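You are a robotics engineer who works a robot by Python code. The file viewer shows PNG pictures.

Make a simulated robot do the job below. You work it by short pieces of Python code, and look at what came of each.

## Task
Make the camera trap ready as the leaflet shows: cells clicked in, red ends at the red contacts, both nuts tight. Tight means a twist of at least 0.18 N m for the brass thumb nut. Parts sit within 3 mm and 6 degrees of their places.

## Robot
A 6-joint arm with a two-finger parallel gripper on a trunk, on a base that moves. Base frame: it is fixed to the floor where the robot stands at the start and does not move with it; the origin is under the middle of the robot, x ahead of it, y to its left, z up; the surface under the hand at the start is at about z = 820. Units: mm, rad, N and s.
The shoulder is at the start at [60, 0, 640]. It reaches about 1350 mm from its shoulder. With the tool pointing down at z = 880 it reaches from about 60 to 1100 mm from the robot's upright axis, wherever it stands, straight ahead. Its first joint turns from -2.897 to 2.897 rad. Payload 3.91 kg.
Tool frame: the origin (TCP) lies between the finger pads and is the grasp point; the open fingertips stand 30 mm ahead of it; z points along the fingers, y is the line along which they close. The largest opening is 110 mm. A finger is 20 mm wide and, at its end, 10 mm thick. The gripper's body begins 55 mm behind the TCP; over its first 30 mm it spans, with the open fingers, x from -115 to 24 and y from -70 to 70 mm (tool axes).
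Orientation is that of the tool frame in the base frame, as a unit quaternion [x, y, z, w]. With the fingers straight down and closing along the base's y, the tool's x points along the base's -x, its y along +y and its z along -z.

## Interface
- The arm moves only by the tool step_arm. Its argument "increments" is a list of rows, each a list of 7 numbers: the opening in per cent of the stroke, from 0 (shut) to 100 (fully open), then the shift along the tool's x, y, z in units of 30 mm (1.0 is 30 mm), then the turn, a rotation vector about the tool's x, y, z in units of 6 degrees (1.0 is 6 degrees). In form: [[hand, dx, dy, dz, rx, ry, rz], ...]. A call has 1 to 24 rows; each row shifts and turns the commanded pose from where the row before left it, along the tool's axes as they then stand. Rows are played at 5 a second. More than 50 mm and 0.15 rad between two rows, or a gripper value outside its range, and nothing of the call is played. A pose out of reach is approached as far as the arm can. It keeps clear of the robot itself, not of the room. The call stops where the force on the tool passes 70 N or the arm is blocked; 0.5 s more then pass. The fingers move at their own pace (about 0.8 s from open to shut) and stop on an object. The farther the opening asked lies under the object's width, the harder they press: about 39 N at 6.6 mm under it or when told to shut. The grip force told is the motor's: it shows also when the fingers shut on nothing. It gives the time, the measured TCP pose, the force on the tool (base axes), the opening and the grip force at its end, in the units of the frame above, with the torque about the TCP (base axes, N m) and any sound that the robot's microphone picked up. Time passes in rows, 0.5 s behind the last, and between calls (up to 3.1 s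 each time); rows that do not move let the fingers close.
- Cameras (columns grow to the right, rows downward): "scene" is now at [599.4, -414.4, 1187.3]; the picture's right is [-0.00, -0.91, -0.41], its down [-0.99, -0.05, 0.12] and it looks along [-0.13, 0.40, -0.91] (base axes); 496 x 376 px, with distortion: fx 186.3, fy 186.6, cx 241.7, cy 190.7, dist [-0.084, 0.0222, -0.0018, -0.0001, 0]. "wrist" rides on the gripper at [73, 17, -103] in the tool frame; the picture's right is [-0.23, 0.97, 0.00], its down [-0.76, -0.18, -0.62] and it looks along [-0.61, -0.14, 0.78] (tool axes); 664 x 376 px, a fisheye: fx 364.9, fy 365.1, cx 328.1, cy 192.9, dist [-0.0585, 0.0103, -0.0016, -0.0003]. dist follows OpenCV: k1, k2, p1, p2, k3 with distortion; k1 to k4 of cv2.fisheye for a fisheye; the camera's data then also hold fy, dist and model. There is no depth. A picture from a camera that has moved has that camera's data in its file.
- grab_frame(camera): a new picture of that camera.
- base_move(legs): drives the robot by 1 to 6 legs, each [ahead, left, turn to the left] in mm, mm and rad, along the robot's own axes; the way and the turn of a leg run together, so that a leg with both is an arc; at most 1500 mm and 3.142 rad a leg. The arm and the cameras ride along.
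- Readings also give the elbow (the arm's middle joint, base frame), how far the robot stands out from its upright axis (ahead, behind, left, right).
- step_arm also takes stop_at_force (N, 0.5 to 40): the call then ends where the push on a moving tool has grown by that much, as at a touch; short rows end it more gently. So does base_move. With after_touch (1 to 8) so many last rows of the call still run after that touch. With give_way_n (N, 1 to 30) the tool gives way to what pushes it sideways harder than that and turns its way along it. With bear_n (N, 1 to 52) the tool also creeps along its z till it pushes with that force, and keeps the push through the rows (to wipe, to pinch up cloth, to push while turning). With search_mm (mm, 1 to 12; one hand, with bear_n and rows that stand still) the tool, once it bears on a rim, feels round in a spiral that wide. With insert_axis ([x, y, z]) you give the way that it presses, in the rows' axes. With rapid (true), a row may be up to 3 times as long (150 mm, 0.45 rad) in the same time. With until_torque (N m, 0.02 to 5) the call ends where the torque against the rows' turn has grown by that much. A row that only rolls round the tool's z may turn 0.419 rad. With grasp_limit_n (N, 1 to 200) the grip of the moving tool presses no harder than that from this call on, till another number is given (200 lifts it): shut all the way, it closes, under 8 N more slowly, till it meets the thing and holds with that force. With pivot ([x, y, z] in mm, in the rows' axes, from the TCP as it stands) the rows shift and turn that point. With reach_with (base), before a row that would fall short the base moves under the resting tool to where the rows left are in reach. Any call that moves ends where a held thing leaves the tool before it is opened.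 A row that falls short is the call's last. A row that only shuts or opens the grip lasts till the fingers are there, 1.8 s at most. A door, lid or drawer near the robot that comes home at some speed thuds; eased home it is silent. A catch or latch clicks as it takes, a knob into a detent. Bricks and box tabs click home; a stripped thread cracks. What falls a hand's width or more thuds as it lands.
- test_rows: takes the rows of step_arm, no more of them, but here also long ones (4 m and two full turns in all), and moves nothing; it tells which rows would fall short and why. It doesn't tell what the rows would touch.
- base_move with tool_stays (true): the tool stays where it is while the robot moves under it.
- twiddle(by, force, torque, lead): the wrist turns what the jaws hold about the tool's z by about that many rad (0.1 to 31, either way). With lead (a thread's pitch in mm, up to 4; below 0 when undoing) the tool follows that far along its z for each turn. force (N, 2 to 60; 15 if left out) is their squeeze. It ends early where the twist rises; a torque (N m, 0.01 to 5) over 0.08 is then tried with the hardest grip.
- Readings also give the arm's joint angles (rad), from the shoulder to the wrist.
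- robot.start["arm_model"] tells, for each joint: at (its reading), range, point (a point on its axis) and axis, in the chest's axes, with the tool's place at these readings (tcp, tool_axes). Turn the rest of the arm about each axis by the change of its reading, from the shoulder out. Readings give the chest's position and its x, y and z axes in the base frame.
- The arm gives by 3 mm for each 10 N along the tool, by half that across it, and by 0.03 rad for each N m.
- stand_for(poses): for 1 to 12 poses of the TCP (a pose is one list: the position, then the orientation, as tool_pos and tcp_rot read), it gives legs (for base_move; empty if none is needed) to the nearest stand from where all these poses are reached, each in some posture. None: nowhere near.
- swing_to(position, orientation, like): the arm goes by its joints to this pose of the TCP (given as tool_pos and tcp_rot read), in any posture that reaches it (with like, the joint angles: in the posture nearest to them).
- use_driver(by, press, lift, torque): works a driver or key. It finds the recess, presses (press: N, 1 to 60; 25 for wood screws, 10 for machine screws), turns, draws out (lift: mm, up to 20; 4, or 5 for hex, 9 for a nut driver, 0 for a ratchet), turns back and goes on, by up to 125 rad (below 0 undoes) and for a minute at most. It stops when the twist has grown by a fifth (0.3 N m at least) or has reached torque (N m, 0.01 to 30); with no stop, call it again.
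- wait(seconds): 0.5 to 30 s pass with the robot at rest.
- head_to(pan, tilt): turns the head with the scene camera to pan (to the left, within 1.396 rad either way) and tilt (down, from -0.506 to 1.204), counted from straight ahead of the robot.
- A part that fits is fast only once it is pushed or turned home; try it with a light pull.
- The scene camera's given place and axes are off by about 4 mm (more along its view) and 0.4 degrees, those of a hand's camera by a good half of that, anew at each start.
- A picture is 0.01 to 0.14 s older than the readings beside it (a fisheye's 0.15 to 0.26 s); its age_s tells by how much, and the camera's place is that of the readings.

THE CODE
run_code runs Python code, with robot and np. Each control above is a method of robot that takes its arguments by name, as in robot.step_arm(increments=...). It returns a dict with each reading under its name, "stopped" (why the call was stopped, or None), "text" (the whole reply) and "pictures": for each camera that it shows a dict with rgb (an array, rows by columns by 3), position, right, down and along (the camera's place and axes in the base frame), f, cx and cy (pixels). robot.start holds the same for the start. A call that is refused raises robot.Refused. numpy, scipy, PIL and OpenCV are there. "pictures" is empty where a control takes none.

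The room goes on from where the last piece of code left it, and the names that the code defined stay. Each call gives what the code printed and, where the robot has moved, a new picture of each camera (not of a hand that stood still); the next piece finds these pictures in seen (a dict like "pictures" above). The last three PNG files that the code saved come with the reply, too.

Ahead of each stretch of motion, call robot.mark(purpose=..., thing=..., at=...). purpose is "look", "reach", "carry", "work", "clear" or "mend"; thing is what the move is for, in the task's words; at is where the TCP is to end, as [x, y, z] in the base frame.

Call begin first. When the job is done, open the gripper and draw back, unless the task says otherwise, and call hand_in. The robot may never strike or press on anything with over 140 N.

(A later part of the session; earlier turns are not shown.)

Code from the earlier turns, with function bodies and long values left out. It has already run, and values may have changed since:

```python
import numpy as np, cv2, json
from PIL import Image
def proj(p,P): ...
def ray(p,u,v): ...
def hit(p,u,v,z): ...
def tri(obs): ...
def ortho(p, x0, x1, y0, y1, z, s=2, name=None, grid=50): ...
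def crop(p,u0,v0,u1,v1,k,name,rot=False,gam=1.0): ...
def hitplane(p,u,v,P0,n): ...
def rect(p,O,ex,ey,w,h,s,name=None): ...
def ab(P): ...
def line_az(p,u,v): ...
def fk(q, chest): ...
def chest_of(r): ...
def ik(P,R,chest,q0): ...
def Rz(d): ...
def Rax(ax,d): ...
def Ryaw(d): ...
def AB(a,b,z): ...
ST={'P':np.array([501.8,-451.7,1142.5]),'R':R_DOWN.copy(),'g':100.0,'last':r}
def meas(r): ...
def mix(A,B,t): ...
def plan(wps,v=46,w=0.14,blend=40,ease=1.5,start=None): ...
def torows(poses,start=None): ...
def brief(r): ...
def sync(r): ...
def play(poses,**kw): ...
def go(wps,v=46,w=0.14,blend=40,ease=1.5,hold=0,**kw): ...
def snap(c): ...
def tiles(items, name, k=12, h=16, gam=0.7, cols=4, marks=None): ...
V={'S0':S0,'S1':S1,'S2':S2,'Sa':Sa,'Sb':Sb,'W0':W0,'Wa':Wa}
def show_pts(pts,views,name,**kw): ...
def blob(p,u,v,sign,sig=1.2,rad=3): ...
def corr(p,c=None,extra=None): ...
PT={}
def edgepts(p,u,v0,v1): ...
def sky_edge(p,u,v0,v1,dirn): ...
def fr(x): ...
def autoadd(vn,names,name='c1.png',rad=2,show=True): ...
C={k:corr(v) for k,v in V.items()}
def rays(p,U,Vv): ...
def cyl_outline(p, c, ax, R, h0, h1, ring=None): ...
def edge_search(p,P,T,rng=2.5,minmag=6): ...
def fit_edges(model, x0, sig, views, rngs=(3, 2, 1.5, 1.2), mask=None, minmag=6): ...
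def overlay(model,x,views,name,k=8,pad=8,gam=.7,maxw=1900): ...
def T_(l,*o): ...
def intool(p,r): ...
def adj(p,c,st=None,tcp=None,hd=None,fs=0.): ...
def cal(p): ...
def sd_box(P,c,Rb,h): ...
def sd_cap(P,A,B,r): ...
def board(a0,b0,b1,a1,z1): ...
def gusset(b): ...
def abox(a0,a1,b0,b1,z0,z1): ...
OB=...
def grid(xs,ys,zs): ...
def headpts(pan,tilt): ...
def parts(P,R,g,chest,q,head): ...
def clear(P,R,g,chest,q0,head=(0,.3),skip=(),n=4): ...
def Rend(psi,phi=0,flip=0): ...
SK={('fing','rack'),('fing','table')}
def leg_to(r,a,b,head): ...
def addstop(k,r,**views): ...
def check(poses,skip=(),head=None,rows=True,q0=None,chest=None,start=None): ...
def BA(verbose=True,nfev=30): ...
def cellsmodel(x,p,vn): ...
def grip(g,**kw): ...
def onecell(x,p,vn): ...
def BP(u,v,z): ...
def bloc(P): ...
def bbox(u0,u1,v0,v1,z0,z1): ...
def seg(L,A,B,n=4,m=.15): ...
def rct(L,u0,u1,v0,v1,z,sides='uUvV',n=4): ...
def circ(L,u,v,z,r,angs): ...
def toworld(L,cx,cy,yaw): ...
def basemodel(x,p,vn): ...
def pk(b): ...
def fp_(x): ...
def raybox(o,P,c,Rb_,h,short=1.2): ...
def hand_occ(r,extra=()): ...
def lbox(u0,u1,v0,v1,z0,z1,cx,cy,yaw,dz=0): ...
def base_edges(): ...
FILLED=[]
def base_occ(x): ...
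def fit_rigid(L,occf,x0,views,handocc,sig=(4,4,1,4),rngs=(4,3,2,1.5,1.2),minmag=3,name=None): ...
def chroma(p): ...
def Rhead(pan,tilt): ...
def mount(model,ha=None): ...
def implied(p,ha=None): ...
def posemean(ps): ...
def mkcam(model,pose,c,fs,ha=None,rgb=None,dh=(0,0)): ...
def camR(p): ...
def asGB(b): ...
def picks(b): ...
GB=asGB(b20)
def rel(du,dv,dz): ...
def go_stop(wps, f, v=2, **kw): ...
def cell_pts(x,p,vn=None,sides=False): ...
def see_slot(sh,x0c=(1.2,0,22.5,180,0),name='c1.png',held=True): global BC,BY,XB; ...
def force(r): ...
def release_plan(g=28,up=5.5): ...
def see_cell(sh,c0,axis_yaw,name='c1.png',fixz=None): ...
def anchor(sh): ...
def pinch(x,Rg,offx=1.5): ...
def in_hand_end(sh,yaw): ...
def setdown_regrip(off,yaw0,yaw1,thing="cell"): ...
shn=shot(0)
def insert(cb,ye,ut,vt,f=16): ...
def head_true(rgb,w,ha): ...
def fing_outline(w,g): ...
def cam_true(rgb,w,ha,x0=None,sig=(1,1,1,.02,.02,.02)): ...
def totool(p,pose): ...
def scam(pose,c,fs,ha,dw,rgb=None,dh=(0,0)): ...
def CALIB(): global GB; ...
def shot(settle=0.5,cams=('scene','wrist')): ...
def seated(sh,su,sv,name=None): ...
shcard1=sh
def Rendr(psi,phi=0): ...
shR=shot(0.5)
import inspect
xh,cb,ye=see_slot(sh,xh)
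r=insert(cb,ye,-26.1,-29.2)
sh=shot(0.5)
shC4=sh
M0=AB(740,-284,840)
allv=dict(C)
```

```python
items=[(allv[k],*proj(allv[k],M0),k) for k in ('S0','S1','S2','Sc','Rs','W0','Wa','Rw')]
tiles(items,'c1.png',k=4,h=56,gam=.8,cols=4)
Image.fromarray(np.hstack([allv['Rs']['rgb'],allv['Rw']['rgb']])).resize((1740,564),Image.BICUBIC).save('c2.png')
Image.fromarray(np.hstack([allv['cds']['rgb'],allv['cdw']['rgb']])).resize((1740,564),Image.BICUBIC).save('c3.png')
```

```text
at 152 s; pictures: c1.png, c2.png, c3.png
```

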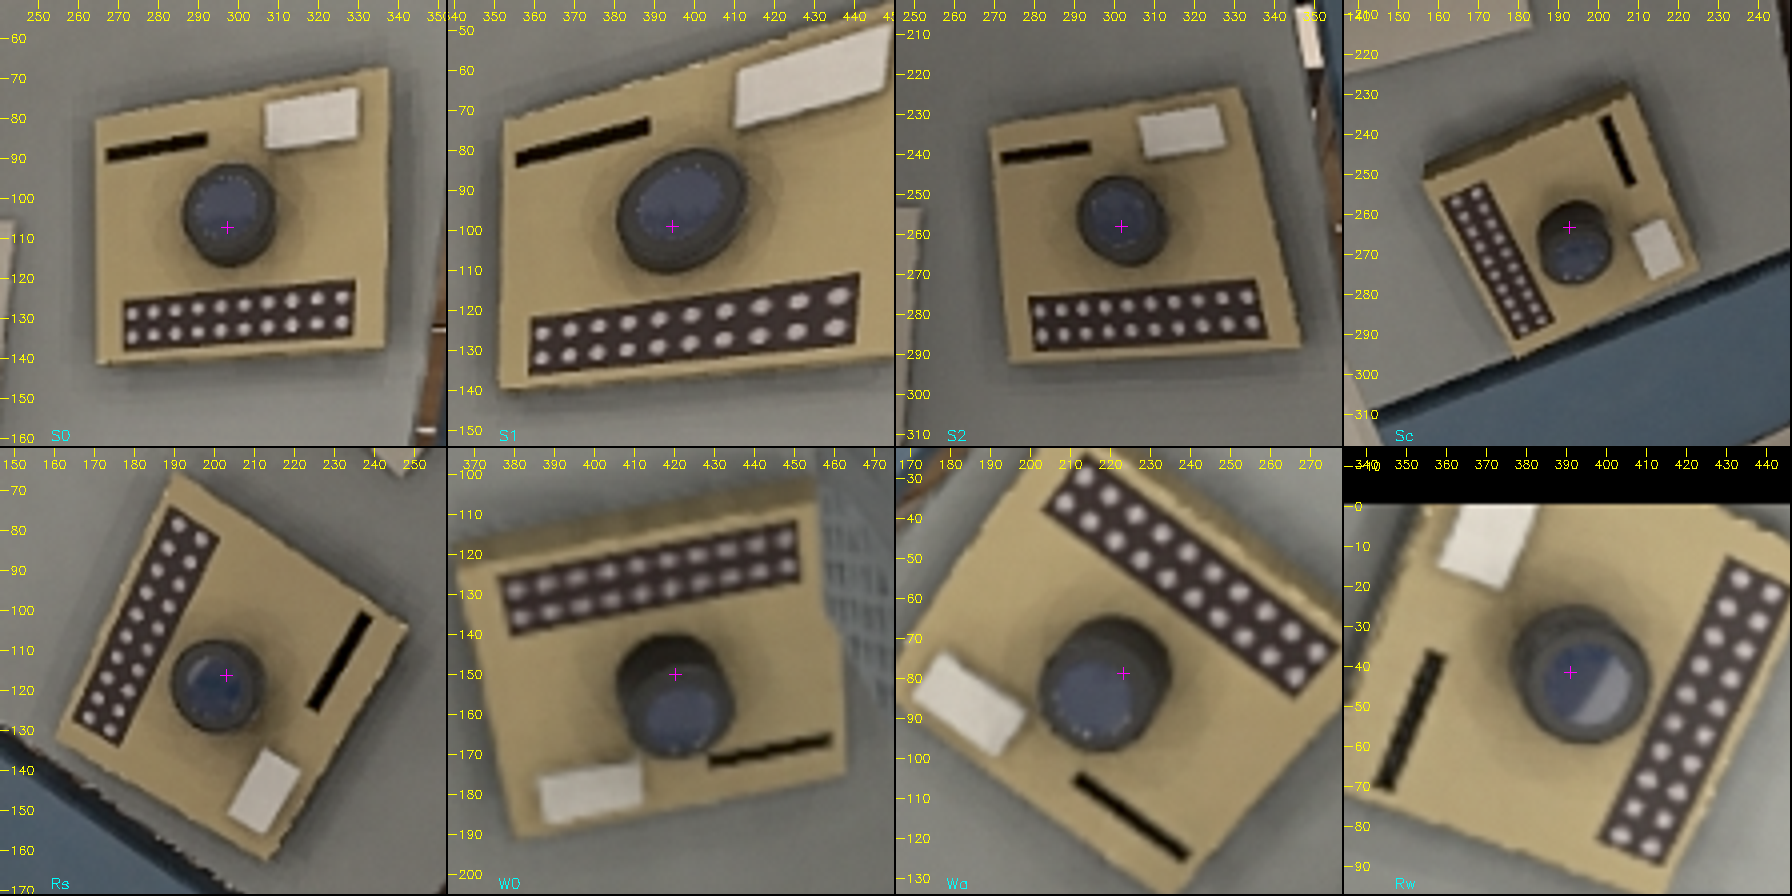

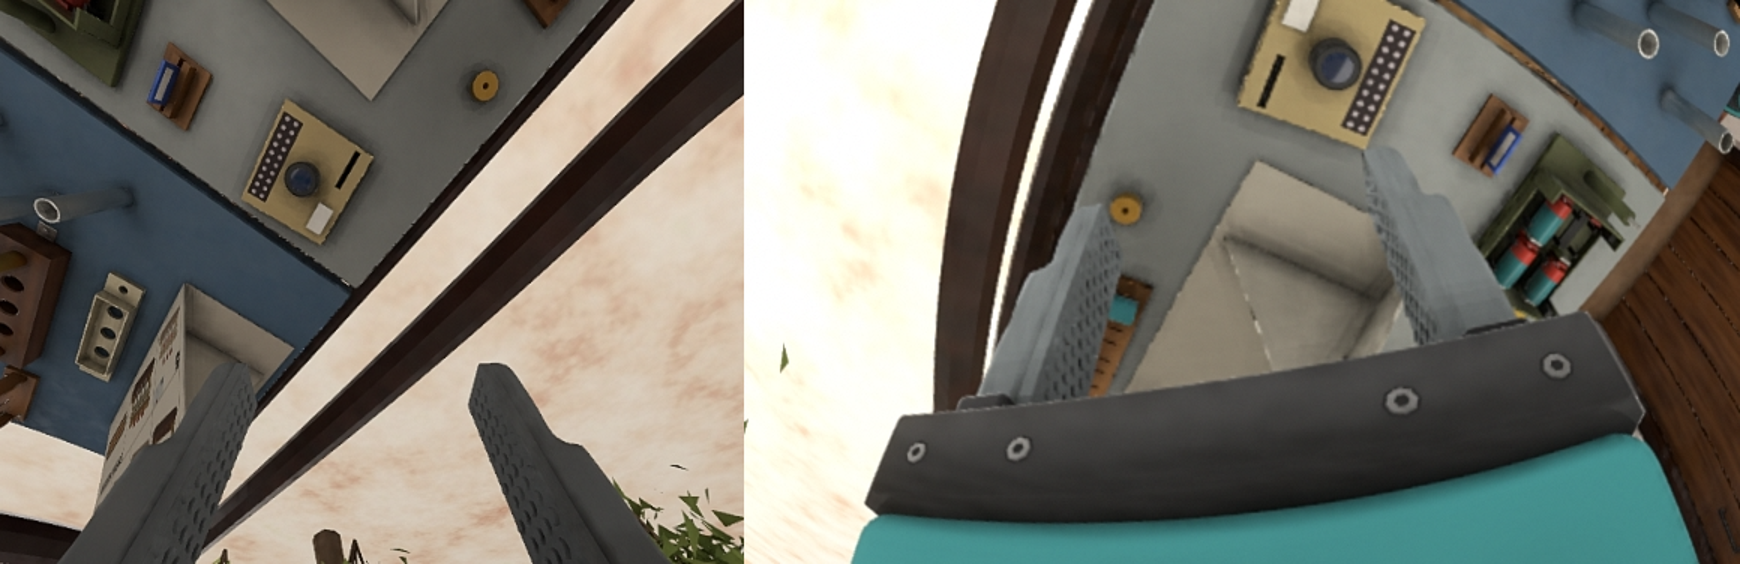

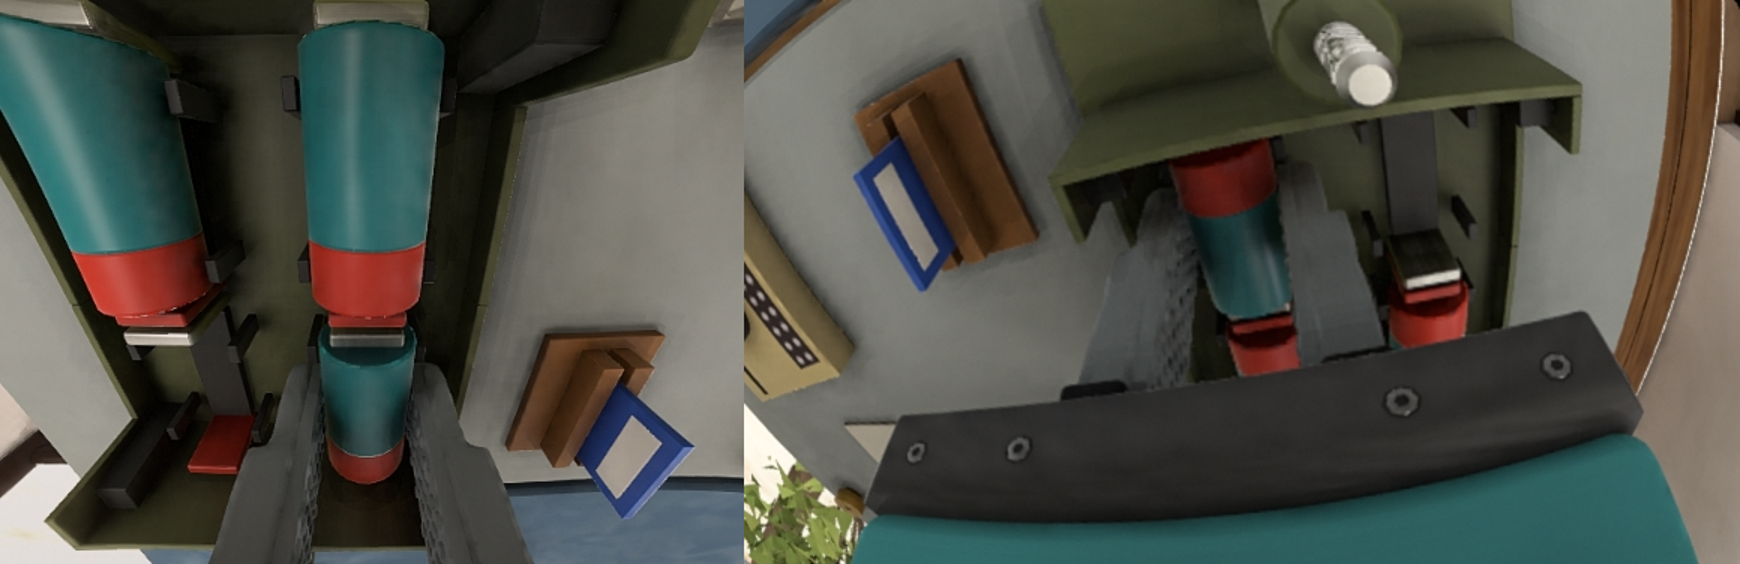

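```python
for nm,obs in dict(
 cA=[('S0',264.3,80.5),('S2',269.5,233.5),('Rs',248.5,108.5),('W0',462.5,175.5)],
 cB=[('S0',337.5,67.5),('S2',332,223.5),('Rs',213.5,162),('W0',380,191.5)],
 cC=[('S0',336.5,136),('S2',347.5,287.5),('Rs',160.5,131),('Sc',180,296)],
 cD=[('S0',264.5,140.5),('S2',275,292),('Rs',191,65),('Sc',156.5,252)],
 lens=[('S0',298,103),('S2',301,257.5),('Rs',200.5,118.5),('Sc',194.7,268.7),('W0',421.5,159),('Wa',216,84),('Rw',395.5,44)],
 s0=[('S0',267,89.5),('S2',272.5,241),('Rs',237.5,106),('W0',459,167)],
 s1=[('S0',292,85),('S2',294.5,238),('Rs',224.5,124.5),('W0',428.5,172)]).items():
    X,e_=tri([(allv[k],u,v) for k,u,v in obs]); print(nm,X.round(1),e_)
```

```text
cA [ 756.6 -311.5  841.3] [[1.1, -0.8], [0.0, -0.7], [-0.2, -3.2], [-1.0, 0.5]]
cB [ 758.5 -433.5  839.7] [[0.3, 0.1], [-0.6, -0.0], [-0.1, 0.7], [0.3, -0.5]]
cC [ 647.9 -435.6  840.8] [[0.0, 0.4], [-0.9, 0.2], [-0.1, 0.9], [0.1, -0.2]]
cD [ 645.2 -312.1  839.7] [[0.8, 0.3], [-0.9, -0.5], [-0.3, -0.1], [0.0, -0.0]]
lens [ 701.2 -372.4  859.7] [[-0.5, 0.6], [0.5, -1.1], [0.0, 0.3], [-0.0, 0.9], [0.1, -0.3], [1.4, -0.3], [-1.0, -0.0]]
s0 [ 738.8 -317.8  843.9] [[1.3, -1.0], [0.2, -0.3], [0.0, -3.6], [-1.1, 0.9]]
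s1 [ 739.6 -360.9  840.9] [[0.5, 0.2], [-0.2, 0.1], [0.1, 0.0], [0.2, 0.2]]
at 152 s; pictures: none, as the robot has not moved
```

```python
MN=['cx','cy','yaw','hu','hv','zt','lu','lv','lr','zl','su0','su1','sv0','sv1','bu0','bu1','bv0','bv1','eu0','eu1','ev']
m0=dict(cx=702,cy=-373,yaw=181,hu=55.5,hv=61.5,zt=840.3,lu=0,lv=0,lr=20,zl=859,su0=-40,su1=-34,sv0=-56,sv1=-12,bu0=-49,bu1=-27,bv0=12,bv1=49,eu0=29,eu1=51,ev=50)
def mod_edges(m,lens=True):
    L=[]; z=m['zt']
    for a,b in (((-1,-1),(1,-1)),((1,-1),(1,1)),((1,1),(-1,1)),((-1,1),(-1,-1))): seg(L,[a[0]*m['hu'],a[1]*m['hv'],z],[b[0]*m['hu'],b[1]*m['hv'],z],14,.06)
    for (u0,u1,v0,v1,dz,n1,n2) in ((m['su0'],m['su1'],m['sv0'],m['sv1'],0,6,1),(m['bu0'],m['bu1'],m['bv0'],m['bv1'],.5,5,3),(m['eu0'],m['eu1'],-m['ev'],m['ev'],.5,10,3)):
        for u in (u0,u1): seg(L,[u,v0,z+dz],[u,v1,z+dz],n1)
        for v in (v0,v1): seg(L,[u0,v,z+dz],[u1,v,z+dz],n2,.5 if n2==1 else .25)
    return L
def modmodel(x,p,vn):
    m=dict(zip(MN,x)); L=mod_edges(m); P,T=toworld(L,m['cx'],m['cy'],m['yaw'])
    c=Rz(m['yaw'])@[m['lu'],m['lv'],0]+[m['cx'],m['cy'],0]
    d=np.array(p['position'])-AB(740,-284,0); a0=np.degrees(np.arctan2(d[1],d[0])); L2=[]
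    circ(L2,c[0],c[1],m['zl'],m['lr'],a0+180+np.arange(-80,81,16)); circ(L2,c[0],c[1],m['zt'],m['lr'],a0+np.arange(-80,81,16)); L2=np.array(L2)
    return np.r_[P,L2[:,:3]],np.r_[T,L2[:,3:]]
vw={k:allv[k] for k in ('S0','S1','S2','Sc','Rs','W0','Wa','Rw')}
x,sd,md=fit_edges(modmodel,[m0[k] for k in MN],[5]*len(MN),vw,rngs=(3,2,1.5,1.2))
MM=dict(zip(MN,x)); print({k:(round(v,1),round(s_,2)) for k,v,s_ in zip(MN,x,sd)},md)
overlay(modmodel,x,vw,'c1.png',k=4)
```

```text
{'cx': (np.float64(703.4), np.float64(0.05)), 'cy': (np.float64(-372.7), np.float64(0.04)), 'yaw': (np.float64(181.3), np.float64(0.05)), 'hu': (np.float64(53.8), np.float64(0.05)), 'hv': (np.float64(61.8), np.float64(0.05)), 'zt': (np.float64(841.5), np.float64(0.08)), 'lu': (np.float64(1.9), np.float64(0.09)), 'lv': (np.float64(-0.1), np.float64(0.08)), 'lr': (np.float64(18.8), np.float64(0.06)), 'zl': (np.float64(862.2), np.float64(0.25)), 'su0': (np.float64(-39.4), np.float64(0.11)), 'su1': (np.float64(-33.1), np.float64(0.11)), 'sv0': (np.float64(-57.2), np.float64(0.23)), 'sv1': (np.float64(-10.8), np.float64(0.18)), 'bu0': (np.float64(-47.2), np.float64(0.16)), 'bu1': (np.float64(-27.4), np.float64(0.14)), 'bv0': (np.float64(14.2), np.float64(0.14)), 'bv1': (np.float64(50.1), np.float64(0.13)), 'eu0': (np.float64(30.2), np.float64(0.08)), 'eu1': (np.float64(53.8), np.float64(0.08)), 'ev': (np.float64(50.0), np.float64(0.08))} 0.15745949447307844
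at 152 s; pictures: c1.png
```

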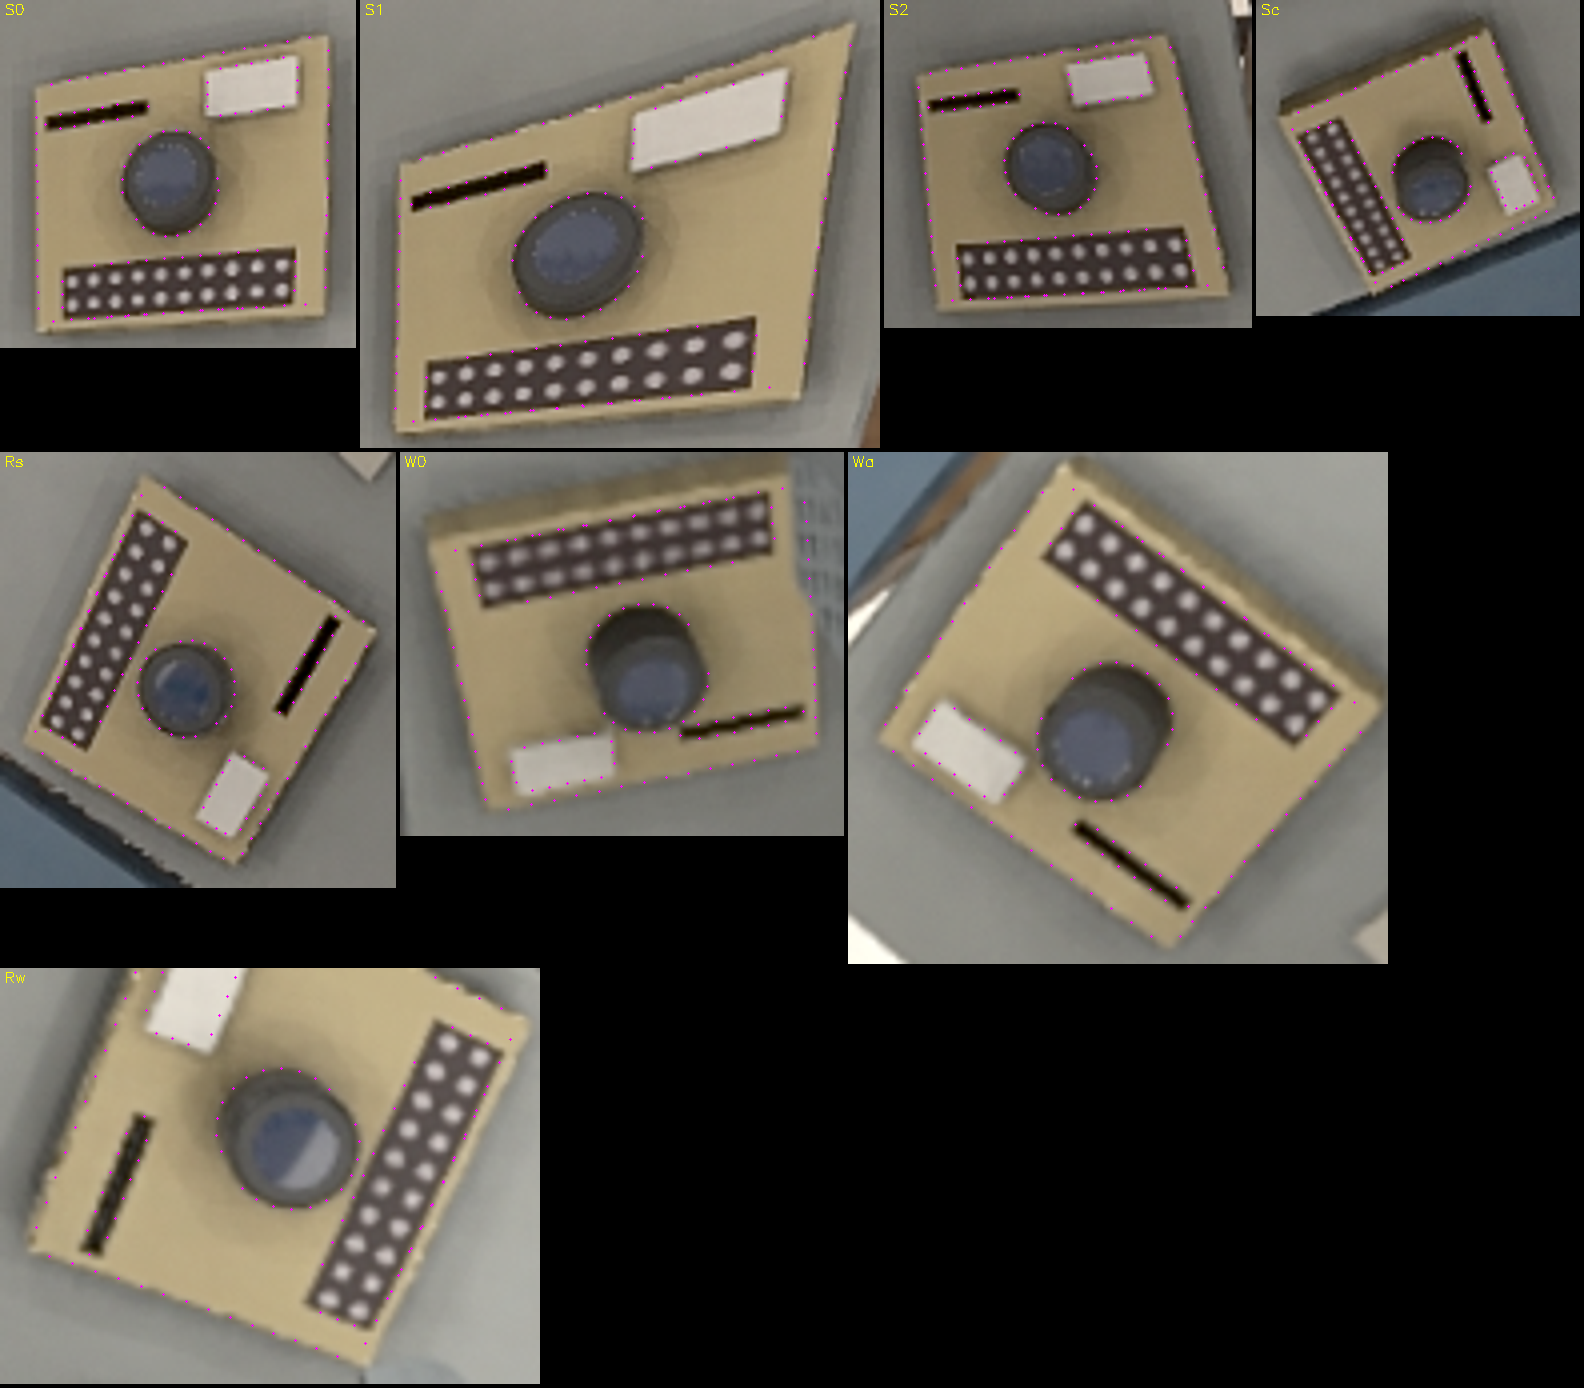

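```python
m0=dict(MM); m0.update(cx=701.3,hu=56,lu=0,su0=-41.4,su1=-35.1,bu0=-49.2,bu1=-29.4,eu0=28.2,eu1=51.8)
x,sd,md=fit_edges(modmodel,[m0[k] for k in MN],[5]*len(MN),vw,rngs=(1.2,1,1))
MM=dict(zip(MN,x)); print({k:round(float(v),1) for k,v in MM.items()},md)
K0=AB(572,-298,852)
allv['c4s0']=seen['scene'] if False else allv['c4s']
items=[(allv[k],*proj(allv[k],K0),k) for k in ('S0','S1','S2','Sc','Rs','W0','Wa','Rw')]
tiles(items,'c1.png',k=7,h=32,gam=.8,cols=4)
# leaflet rectified from best views
LB=PT['leafBL'];RB=PT['leafBR'];LT=PT['leafTL'];RT=PT['leafTR']
for k,p in allv.items():
    uv=proj(p,np.array([LB,RB,LT,RT])); print(k,uv.round().tolist())
```

```text
{'cx': 701.4, 'cy': -372.7, 'yaw': 181.3, 'hu': 55.9, 'hv': 61.8, 'zt': 841.3, 'lu': -0.1, 'lv': -0.0, 'lr': 18.8, 'zl': 862.3, 'su0': -41.5, 'su1': -35.2, 'sv0': -57.2, 'sv1': -10.8, 'bu0': -49.3, 'bu1': -29.6, 'bv0': 14.2, 'bv1': 50.1, 'eu0': 28.1, 'eu1': 51.7, 'ev': 50.0} 0.15342437151151816
S0 [[115.0, 173.0], [234.0, 198.0], [-39.0, 89.0], [117.0, 68.0]]
S1 [[196.0, 172.0], [310.0, 200.0], [112.0, 113.0], [224.0, 77.0]]
S2 [[110.0, 315.0], [242.0, 361.0], [17.0, 241.0], [145.0, 256.0]]
Sa [[226.0, 179.0], [319.0, 348.0], [225.0, 55.0], [-1000.0, -1000.0]]
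Sb [[-1000.0, -1000.0], [-1000.0, -1000.0], [-1000.0, -1000.0], [-1000.0, -1000.0]]
W0 [[681.0, 48.0], [501.0, 14.0], [744.0, 207.0], [585.0, 259.0]]
Wa [[515.0, 235.0], [399.0, 49.0], [475.0, 392.0], [285.0, 278.0]]
Sc [[-173.0, -171.0], [78.0, 241.0], [-1000.0, -1000.0], [154.0, 347.0]]
Wc [[428.0, 206.0], [336.0, -38.0], [401.0, 373.0], [195.0, 50.0]]
Sd [[114.0, 198.0], [244.0, 307.0], [198.0, 143.0], [372.0, 362.0]]
Wd [[294.0, 26.0], [42.0, -102.0], [225.0, 261.0], [-136.0, 46.0]]
Se [[547.0, 330.0], [568.0, -196.0], [-1000.0, -1000.0], [-1000.0, -1000.0]]
We [[-38.0, 106.0], [201.0, 249.0], [103.0, 602.0], [315.0, 416.0]]
Sf [[189.0, 395.0], [141.0, 235.0], [-1000.0, -1000.0], [-1000.0, -1000.0]]
Wf [[-1000.0, -1000.0], [471.0, -5.0], [-1000.0, -1000.0], [-1000.0, -1000.0]]
Sg [[191.0, 414.0], [134.0, 257.0], [-1000.0, -1000.0], [-1000.0, -1000.0]]
Wg [[-1000.0, -1000.0], [474.0, 3.0], [-1000.0, -1000.0], [-1000.0, -1000.0]]
Sh [[133.0, 297.0], [-1000.0, -1000.0], [-1000.0, -1000.0], [-1000.0, -1000.0]]
Wh [[466.0, 29.0], [433.0, 404.0], [-1000.0, -1000.0], [570.0, 543.0]]
Rs [[-1000.0, -1000.0], [143.0, -37.0], [-1000.0, -1000.0], [163.0, -257.0]]
Rw [[328.0, 310.0], [456.0, 166.0], [245.0, 409.0], [399.0, 280.0]]
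cds [[-1000.0, -1000.0], [492.0, 1.0], [-1000.0, -1000.0], [-1000.0, -1000.0]]
cdw [[343.0, 426.0], [241.0, 280.0], [247.0, 553.0], [26.0, 546.0]]
ns [[-1000.0, -1000.0], [-1000.0, -1000.0], [-1000.0, -1000.0], [-1000.0, -1000.0]]
nw [[202.0, 23.0], [766.0, 43.0], [-1000.0, -1000.0], [-1000.0, -1000.0]]
c4s [[-1000.0, -1000.0], [-1000.0, -1000.0], [-1000.0, -1000.0], [-1000.0, -1000.0]]
c4w [[313.0, 427.0], [178.0, 286.0], [219.0, 547.0], [-4.0, 519.0]]
c4s0 [[-1000.0, -1000.0], [-1000.0, -1000.0], [-1000.0, -1000.0], [-1000.0, -1000.0]]
at 152 s; pictures: c1.png
```

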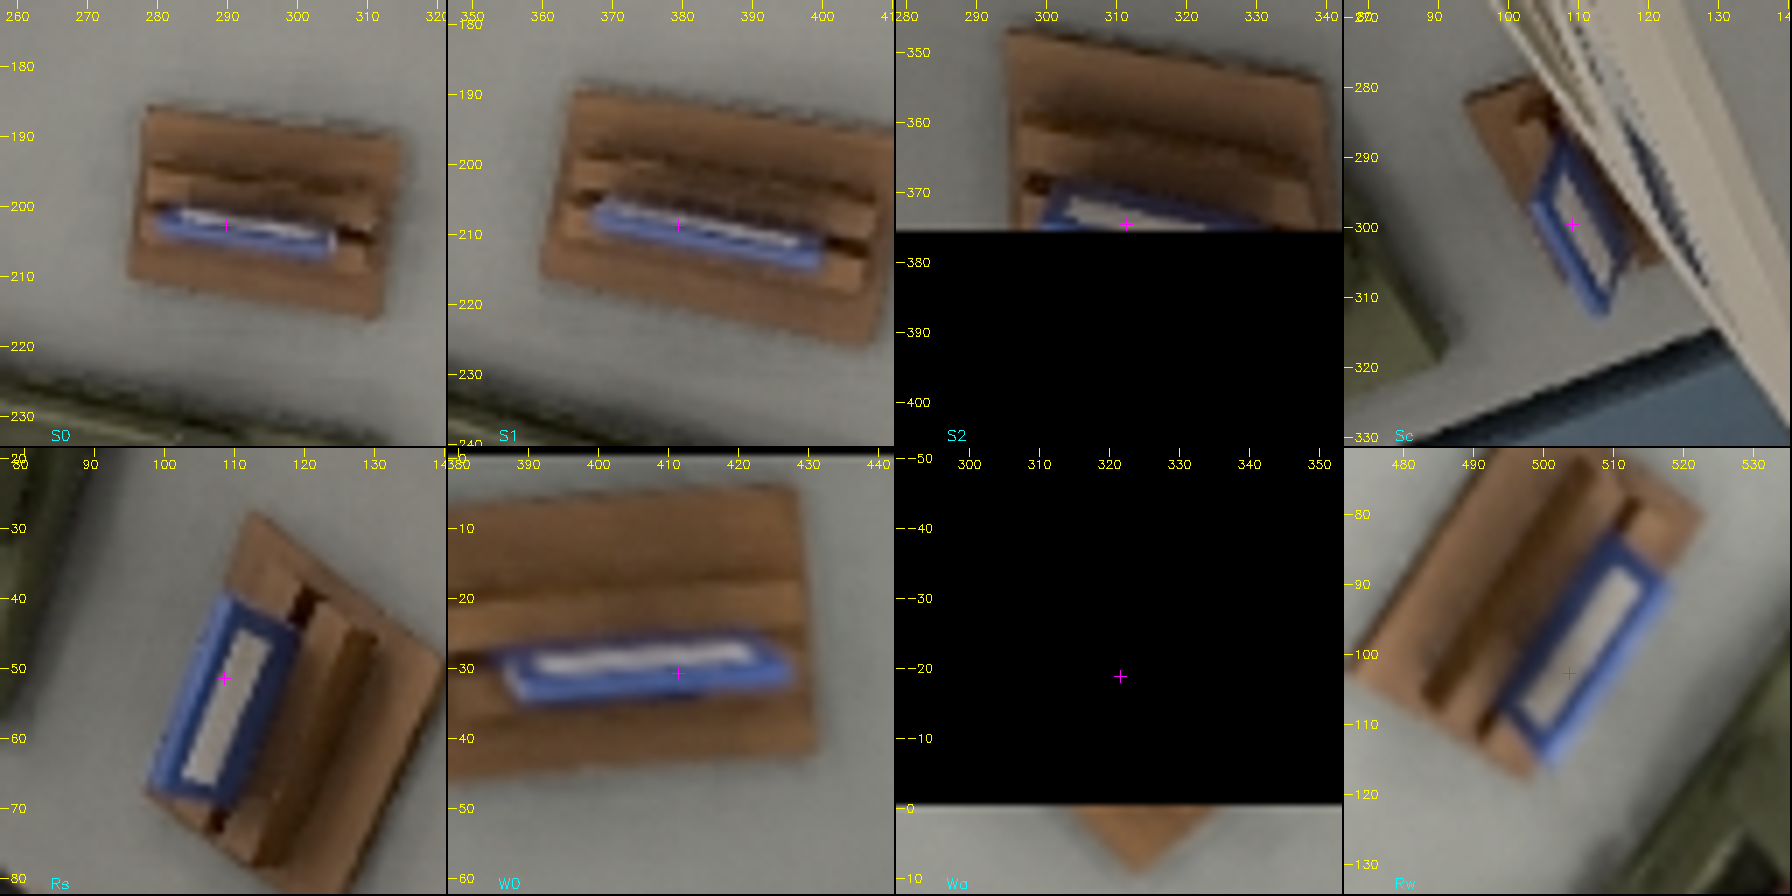

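```python
def leafimg(p,s=3):
    U=(RB-LB); W_=((LT-LB)+(RT-RB))/2; a=np.linspace(0,1,int(420*s)); b=np.linspace(1,0,int(300*s))
    A_,B_=np.meshgrid(a,b); P=LB+A_[...,None]*U+B_[...,None]*W_
    uv=proj(p,P).astype(np.float32); return cv2.remap(p['rgb'],uv[...,0],uv[...,1],cv2.INTER_CUBIC)
Image.fromarray(np.vstack([leafimg(allv['Wa'],2.8),leafimg(allv['W0'],2.8)])).save('c2.png')
tiles([(allv['cds'],430,300,'cds'),(allv['cdw'],115,140,'cdw'),(allv['c4w'],60,160,'c4w')],'c1.png',k=5,h=60,cols=3)
```

```text
at 152 s; pictures: c2.png, c1.png
```

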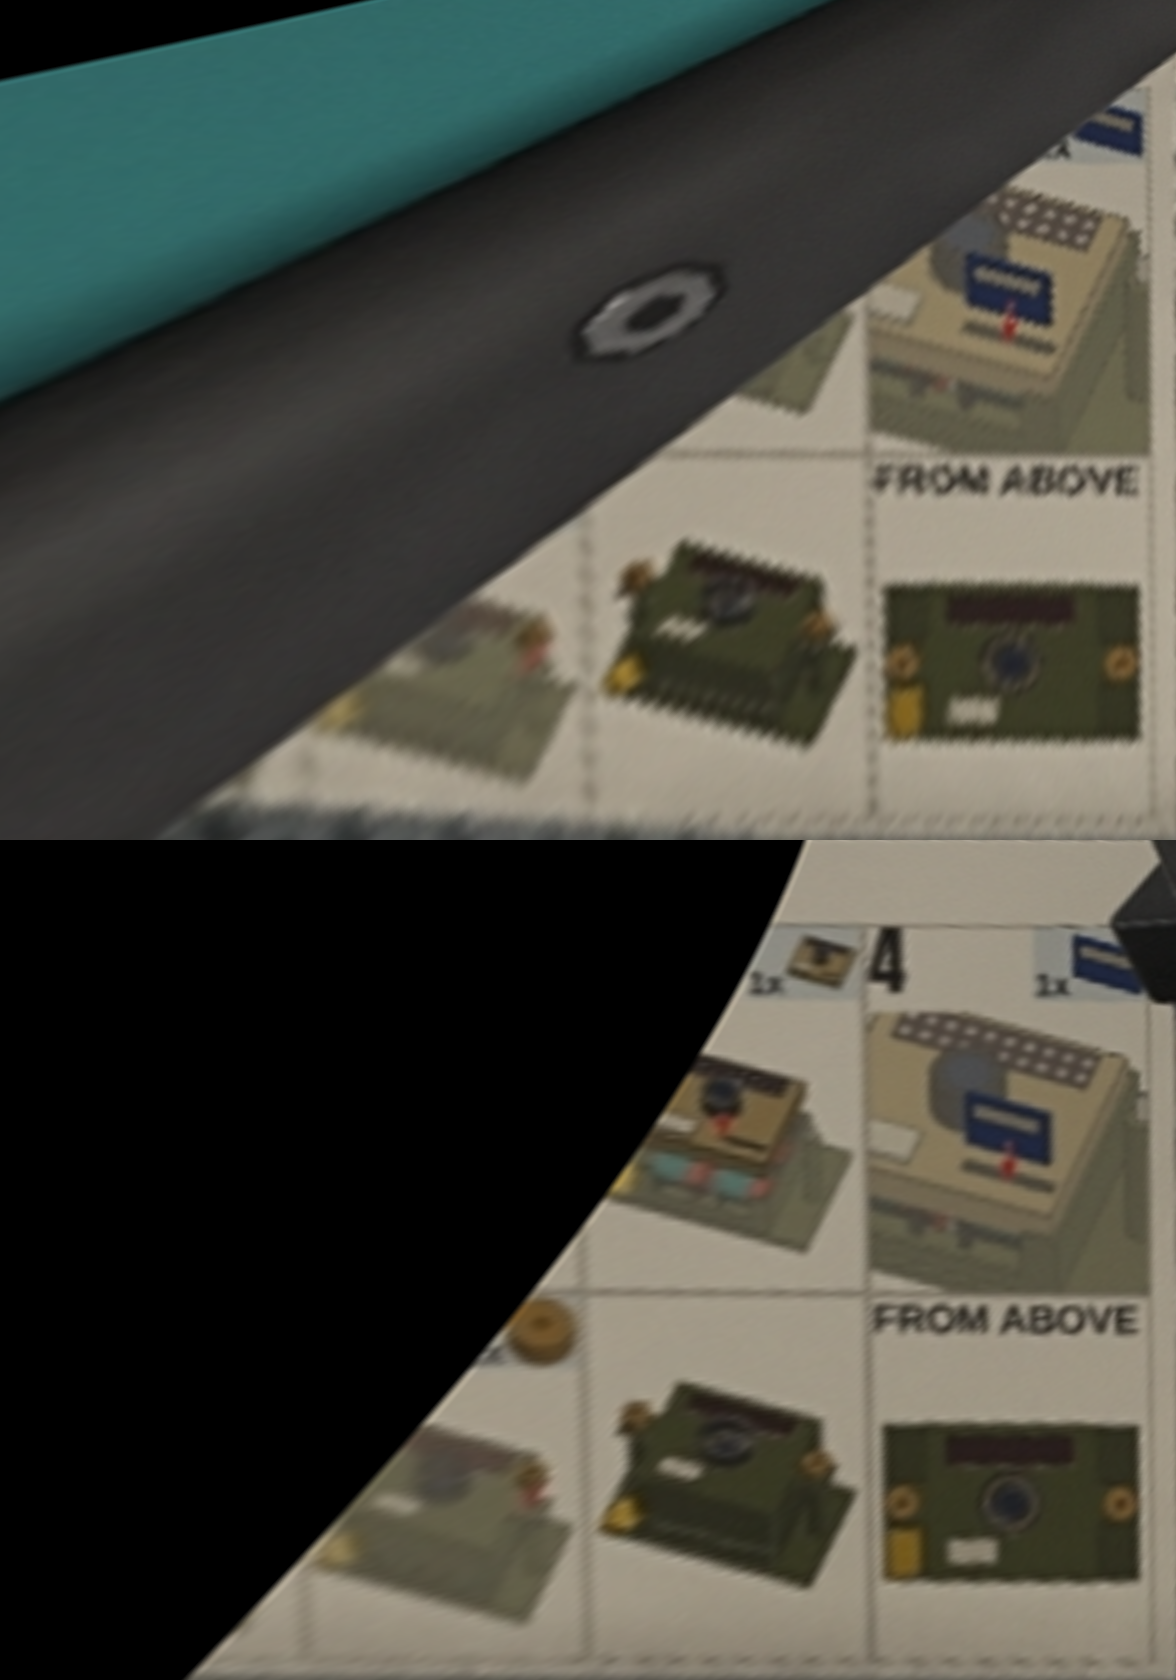

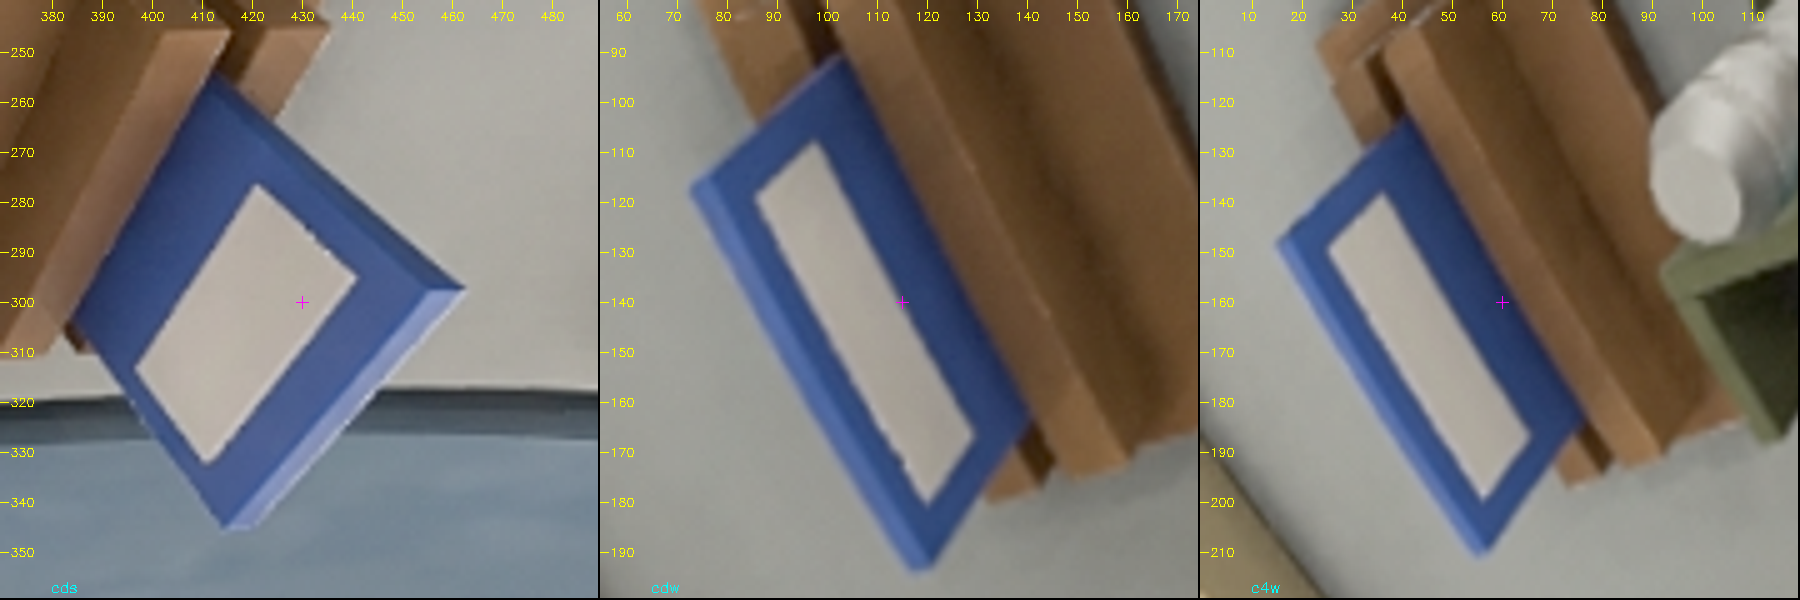

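```python
Q={}
for nm,obs in dict(
 tNL=[('cds',455.3,297.3),('cdw',121,193),('c4w',57.5,210.5)],
 tFL=[('cds',462.5,297),('cdw',117,194)],
 tNR=[('cds',414.5,345.5),('cdw',76,115),('c4w',17.5,146)],
 lTL=[('cds',441,295),('cdw',120,181),('c4w',56.5,200)],
 lBL=[('cds',421,276.3),('cdw',129.5,166.5),('c4w',66,186.7)],
 lTR=[('cds',411,332.5),('cdw',85.5,119),('c4w',25,149.5)],
 lBR=[('cds',396.5,313.3),('cdw',98,107.7),('c4w',36,138)],
 hNL=[('cds',402.5,245.5),('cdw',161,172),('c4w',92.5,190)],
 hFL=[('cds',415.5,245.2),('cdw',146,175.5),('c4w',82.5,193)]).items():
    X,e_=tri([(allv[k],u,v) for k,u,v in obs]); Q[nm]=X; print(nm,X.round(1),ab(X).round(1),e_)
d=Q['tNL']-Q['tNR']; print(np.linalg.norm(d),np.degrees(np.arctan2(d[1],d[0]))-90)
```

```text
tNL [ 531.1 -347.6  861.3] [ 568.7 -282.   861.3] [[-1.0, -0.5], [0.2, 0.2], [-0.5, 0.2]]
tFL [ 534.3 -347.8  861.3] [ 571.9 -281.8  861.3] [[-1.1, -0.4], [-0.4, 0.5]]
tNR [ 528.1 -390.5  861.1] [ 570.8 -324.9  861.1] [[-1.7, -1.2], [0.3, -0.1], [-1.1, 1.0]]
lTL [ 530.6 -351.9  857.5] [ 568.7 -286.3  857.5] [[-0.5, -0.3], [0.1, -0.0], [-0.3, 0.3]]
lBL [ 530.4 -352.2  846.5] [ 568.5 -286.6  846.5] [[-1.3, -0.6], [0.1, 0.2], [-0.7, 0.5]]
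lTR [ 528.4 -386.   857.2] [ 570.5 -320.4  857.2] [[-0.8, -0.5], [-0.1, 0.3], [-0.4, 0.3]]
lBR [ 528.1 -385.9  846.5] [ 570.2 -320.4  846.5] [[-1.0, -0.5], [-0.3, 0.1], [-0.3, 0.5]]
hNL [ 523.4 -338.8  836.5] [ 560.  -274.1  836.5] [[-1.3, -0.4], [-0.6, -0.1], [-0.2, 0.7]]
hFL [ 532.6 -340.1  836.6] [ 569.3 -274.3  836.6] [[0.8, 0.2], [0.4, -0.6], [-0.0, 0.1]]
42.96653836538086 -4.003851507579341
at 152 s; pictures: none, as the robot has not moved
```

```python
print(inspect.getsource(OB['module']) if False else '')
MC=np.array([MM['cx'],MM['cy'],0]); Rm=Ryaw(181.3); Pm=MC+[0,0,902]
P0=ST['P'].copy()
ps=[(P0,ST['R'],28)]+plan([(P0+[0,0,105],ST['R'],28),(np.r_[(P0[:2]+MC[:2])/2+[0,-12],985],Ryaw(150),51),(MC+[0,0,960],Rm,51),(Pm,Rm,51)],blend=[40,60,45],start=(P0,ST['R'],28))
check(ps[3:],SK,rows=False); check(ps,SK)
print([ (ab(p[0]).round().tolist(),round(np.degrees(np.arctan2(-p[1][1,0],-p[1][0,0])))) for p in ps])
```

```text
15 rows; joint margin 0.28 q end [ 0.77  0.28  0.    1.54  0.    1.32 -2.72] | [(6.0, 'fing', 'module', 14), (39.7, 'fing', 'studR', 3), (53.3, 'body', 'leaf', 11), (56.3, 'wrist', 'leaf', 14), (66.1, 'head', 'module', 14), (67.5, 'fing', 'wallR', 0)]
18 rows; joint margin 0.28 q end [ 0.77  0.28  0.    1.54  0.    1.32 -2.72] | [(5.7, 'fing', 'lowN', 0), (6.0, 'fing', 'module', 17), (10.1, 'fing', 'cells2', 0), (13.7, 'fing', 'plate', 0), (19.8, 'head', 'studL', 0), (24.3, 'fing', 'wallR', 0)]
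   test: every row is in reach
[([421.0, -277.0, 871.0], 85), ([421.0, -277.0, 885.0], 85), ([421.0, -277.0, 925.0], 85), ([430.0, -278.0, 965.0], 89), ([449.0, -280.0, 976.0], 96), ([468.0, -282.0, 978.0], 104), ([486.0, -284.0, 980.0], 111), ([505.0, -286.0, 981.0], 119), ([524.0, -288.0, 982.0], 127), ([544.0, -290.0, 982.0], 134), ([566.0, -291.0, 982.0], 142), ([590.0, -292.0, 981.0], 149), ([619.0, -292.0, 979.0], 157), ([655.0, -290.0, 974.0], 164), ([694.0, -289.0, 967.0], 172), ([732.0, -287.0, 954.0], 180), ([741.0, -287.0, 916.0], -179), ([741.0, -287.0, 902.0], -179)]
at 152 s; pictures: scene, wrist
```

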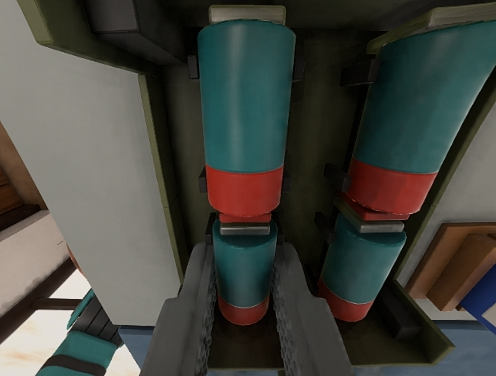

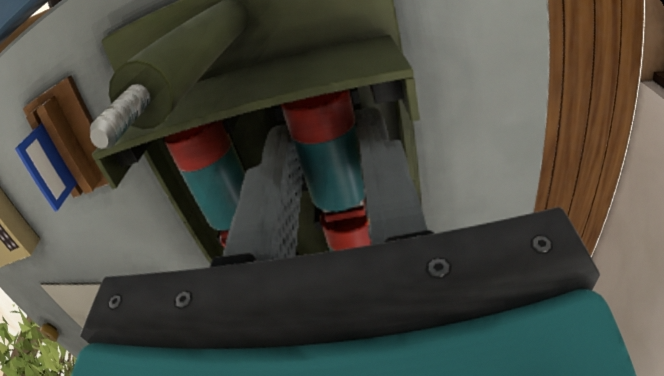

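```python
robot.mark(purpose='clear',thing='fourth cell',at=(P0+[0,0,75]).round().tolist())
grip(28)
r=go([(P0+[0,0,75],None)])
sh=shot(0.5); shCells=sh
xh_,cb_,ye_=see_slot(sh,[0,0,22.5,0,0],held=False)
for su in (1,-1):
    for sv in (1,-1):
        try: print(su,sv,seated(sh,su,sv))
        except Exception as ex: print(ex)
```

```text
t 153.3 stop: None | pos [ 385.1 -327.1  868.9] ab [ 421.3 -279.   868.9] err [ 0.  -1.7 -1.8] [ 0.08 -0.08 -0.29] | F [-0.2, 0.8, -0.2] T [0.0, -0.01, 0.01] | w 30.8 gf 0.1 | q [0.414, -0.103, 0.0, 2.051, 0.0, 1.19, -0.684]
   > mean force: [0.08, 0.32, 0.59]
   > joints allow a turn about the tool's z of: [3.665, -2.269]
t 154.7 stop: None | pos [ 383.7 -326.6  944. ] ab [ 419.8 -278.6  944. ] err [-1.4 -1.2 -1.7] [ 0.08 -0.08 -0.29] | F [0.1, 0.0, 0.4] T [0.0, -0.03, 0.0] | w 30.8 gf 0.1 | q [0.414, -0.133, 0.0, 1.941, 0.0, 1.332, -0.684]
   > joints allow a turn about the tool's z of: [3.665, -2.269]
base [413.51, -298.92, -4.86, 0.73] 0.19 {'scene': 112, 'wrist': 75} | cell in tool [0.0, 0.0, 22.5, 0.0, 0.0] 0 | cell in base [-26.96, -29.49, 920.69] yaw err -0.34
seated 1 1 [ 25.66        31.46       847.50388909] 0.17 {'scene': 39, 'wrist': 1}
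1 1 None
seated 1 -1 [ 26.19       -29.72       846.67388909] 0.2 {'scene': 34, 'wrist': 30}
1 -1 None
seated -1 1 [-26.05        31.19       846.62388909] 0.19 {'scene': 39, 'wrist': 23}
-1 1 None
seated -1 -1 [-25.95       -29.76       846.37388909] 0.24 {'scene': 36, 'wrist': 35}
-1 -1 None
at 155 s; pictures: scene, wrist, c1.png
```

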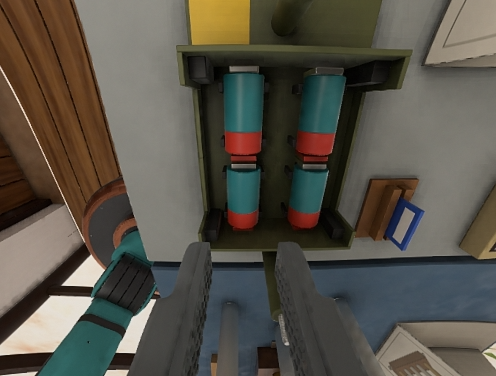

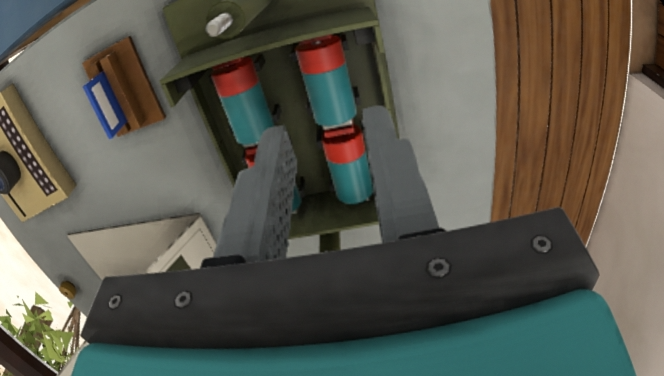

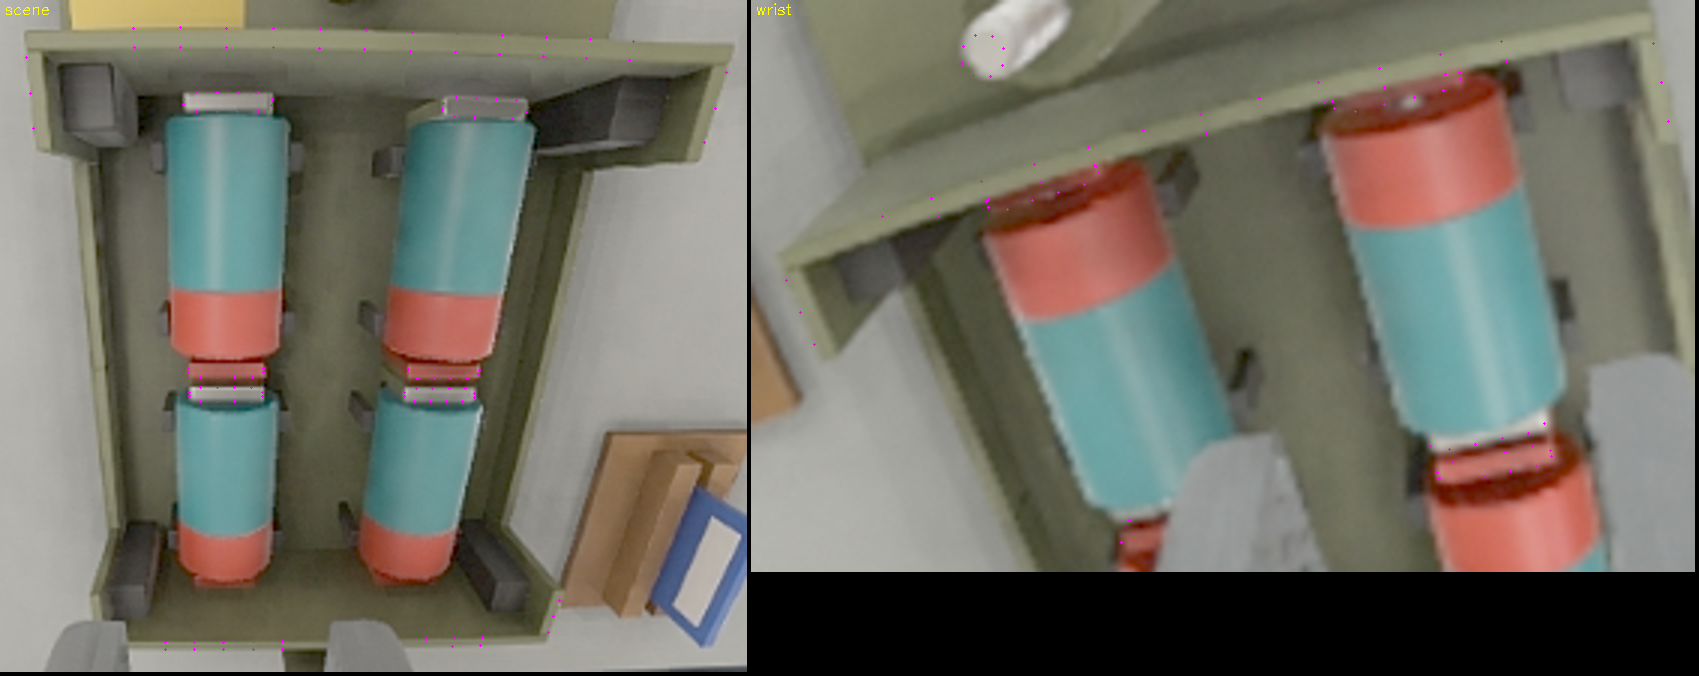

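```python
P0=ST['P'].copy()
ps=plan([(np.r_[P0[:2]+(MC[:2]-P0[:2])*.12,980],Ryaw(96),34),(np.r_[(P0[:2]+MC[:2])/2+[0,-12],985],Ryaw(150),51),(MC+[0,0,960],Rm,51),(Pm,Rm,51)],blend=[40,60,45])
check(ps,SK)
robot.mark(purpose='reach',thing='camera module',at=Pm.round().tolist())
r=play(ps)
sh=shot(0.6); shM=sh
def mod_L(m=None,outer=True):
    m=m or MM; L=np.array(mod_edges(m)); L[:,2]-=m['zt']
    return L if outer else L[56:]
def mod_occ_f(x): return [lbox(-19,19,-19,19,0,21,x[0],x[1],x[2],x[3])]
x,md,nv=fit_rigid(mod_L(),mod_occ_f,[MM['cx'],MM['cy'],MM['yaw'],MM['zt']],sh['w'],hand_occ(sh['r']),name='c1.png'); print(x,md,nv,sh['pose'][0])
```

```text
15 rows; joint margin 0.28 q end [ 0.77  0.28  0.    1.54  0.    1.32 -2.72] | [(6.0, 'fing', 'module', 14), (42.8, 'fing', 'studR', 2), (53.2, 'body', 'leaf', 11), (56.3, 'wrist', 'leaf', 14), (57.4, 'fing', 'wallR', 0), (63.9, 'fing', 'cells2', 0)]
   test: every row is in reach
t 158.8 stop: None | pos [ 701.4 -373.2  899.8] ab [ 740.8 -287.1  899.8] err [ 0.  -0.5 -2.2] [-0.11 -0.12 -0.15] | F [0.2, 0.6, -0.9] T [0.0, -0.02, 0.0] | w 56.0 gf 0.0 | q [0.768, 0.267, 0.0, 1.555, 0.0, 1.314, -2.719]
   > joints allow a turn about the tool's z of: [5.585, -0.175]
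[ 701.34669701 -372.28374371  181.2353548   841.78578293] 0.3733589937446607 {'scene': 79, 'wrist': 69} [ 701.09728706 -373.20481168  899.80740701]
at 159 s; pictures: scene, wrist, c1.png
```

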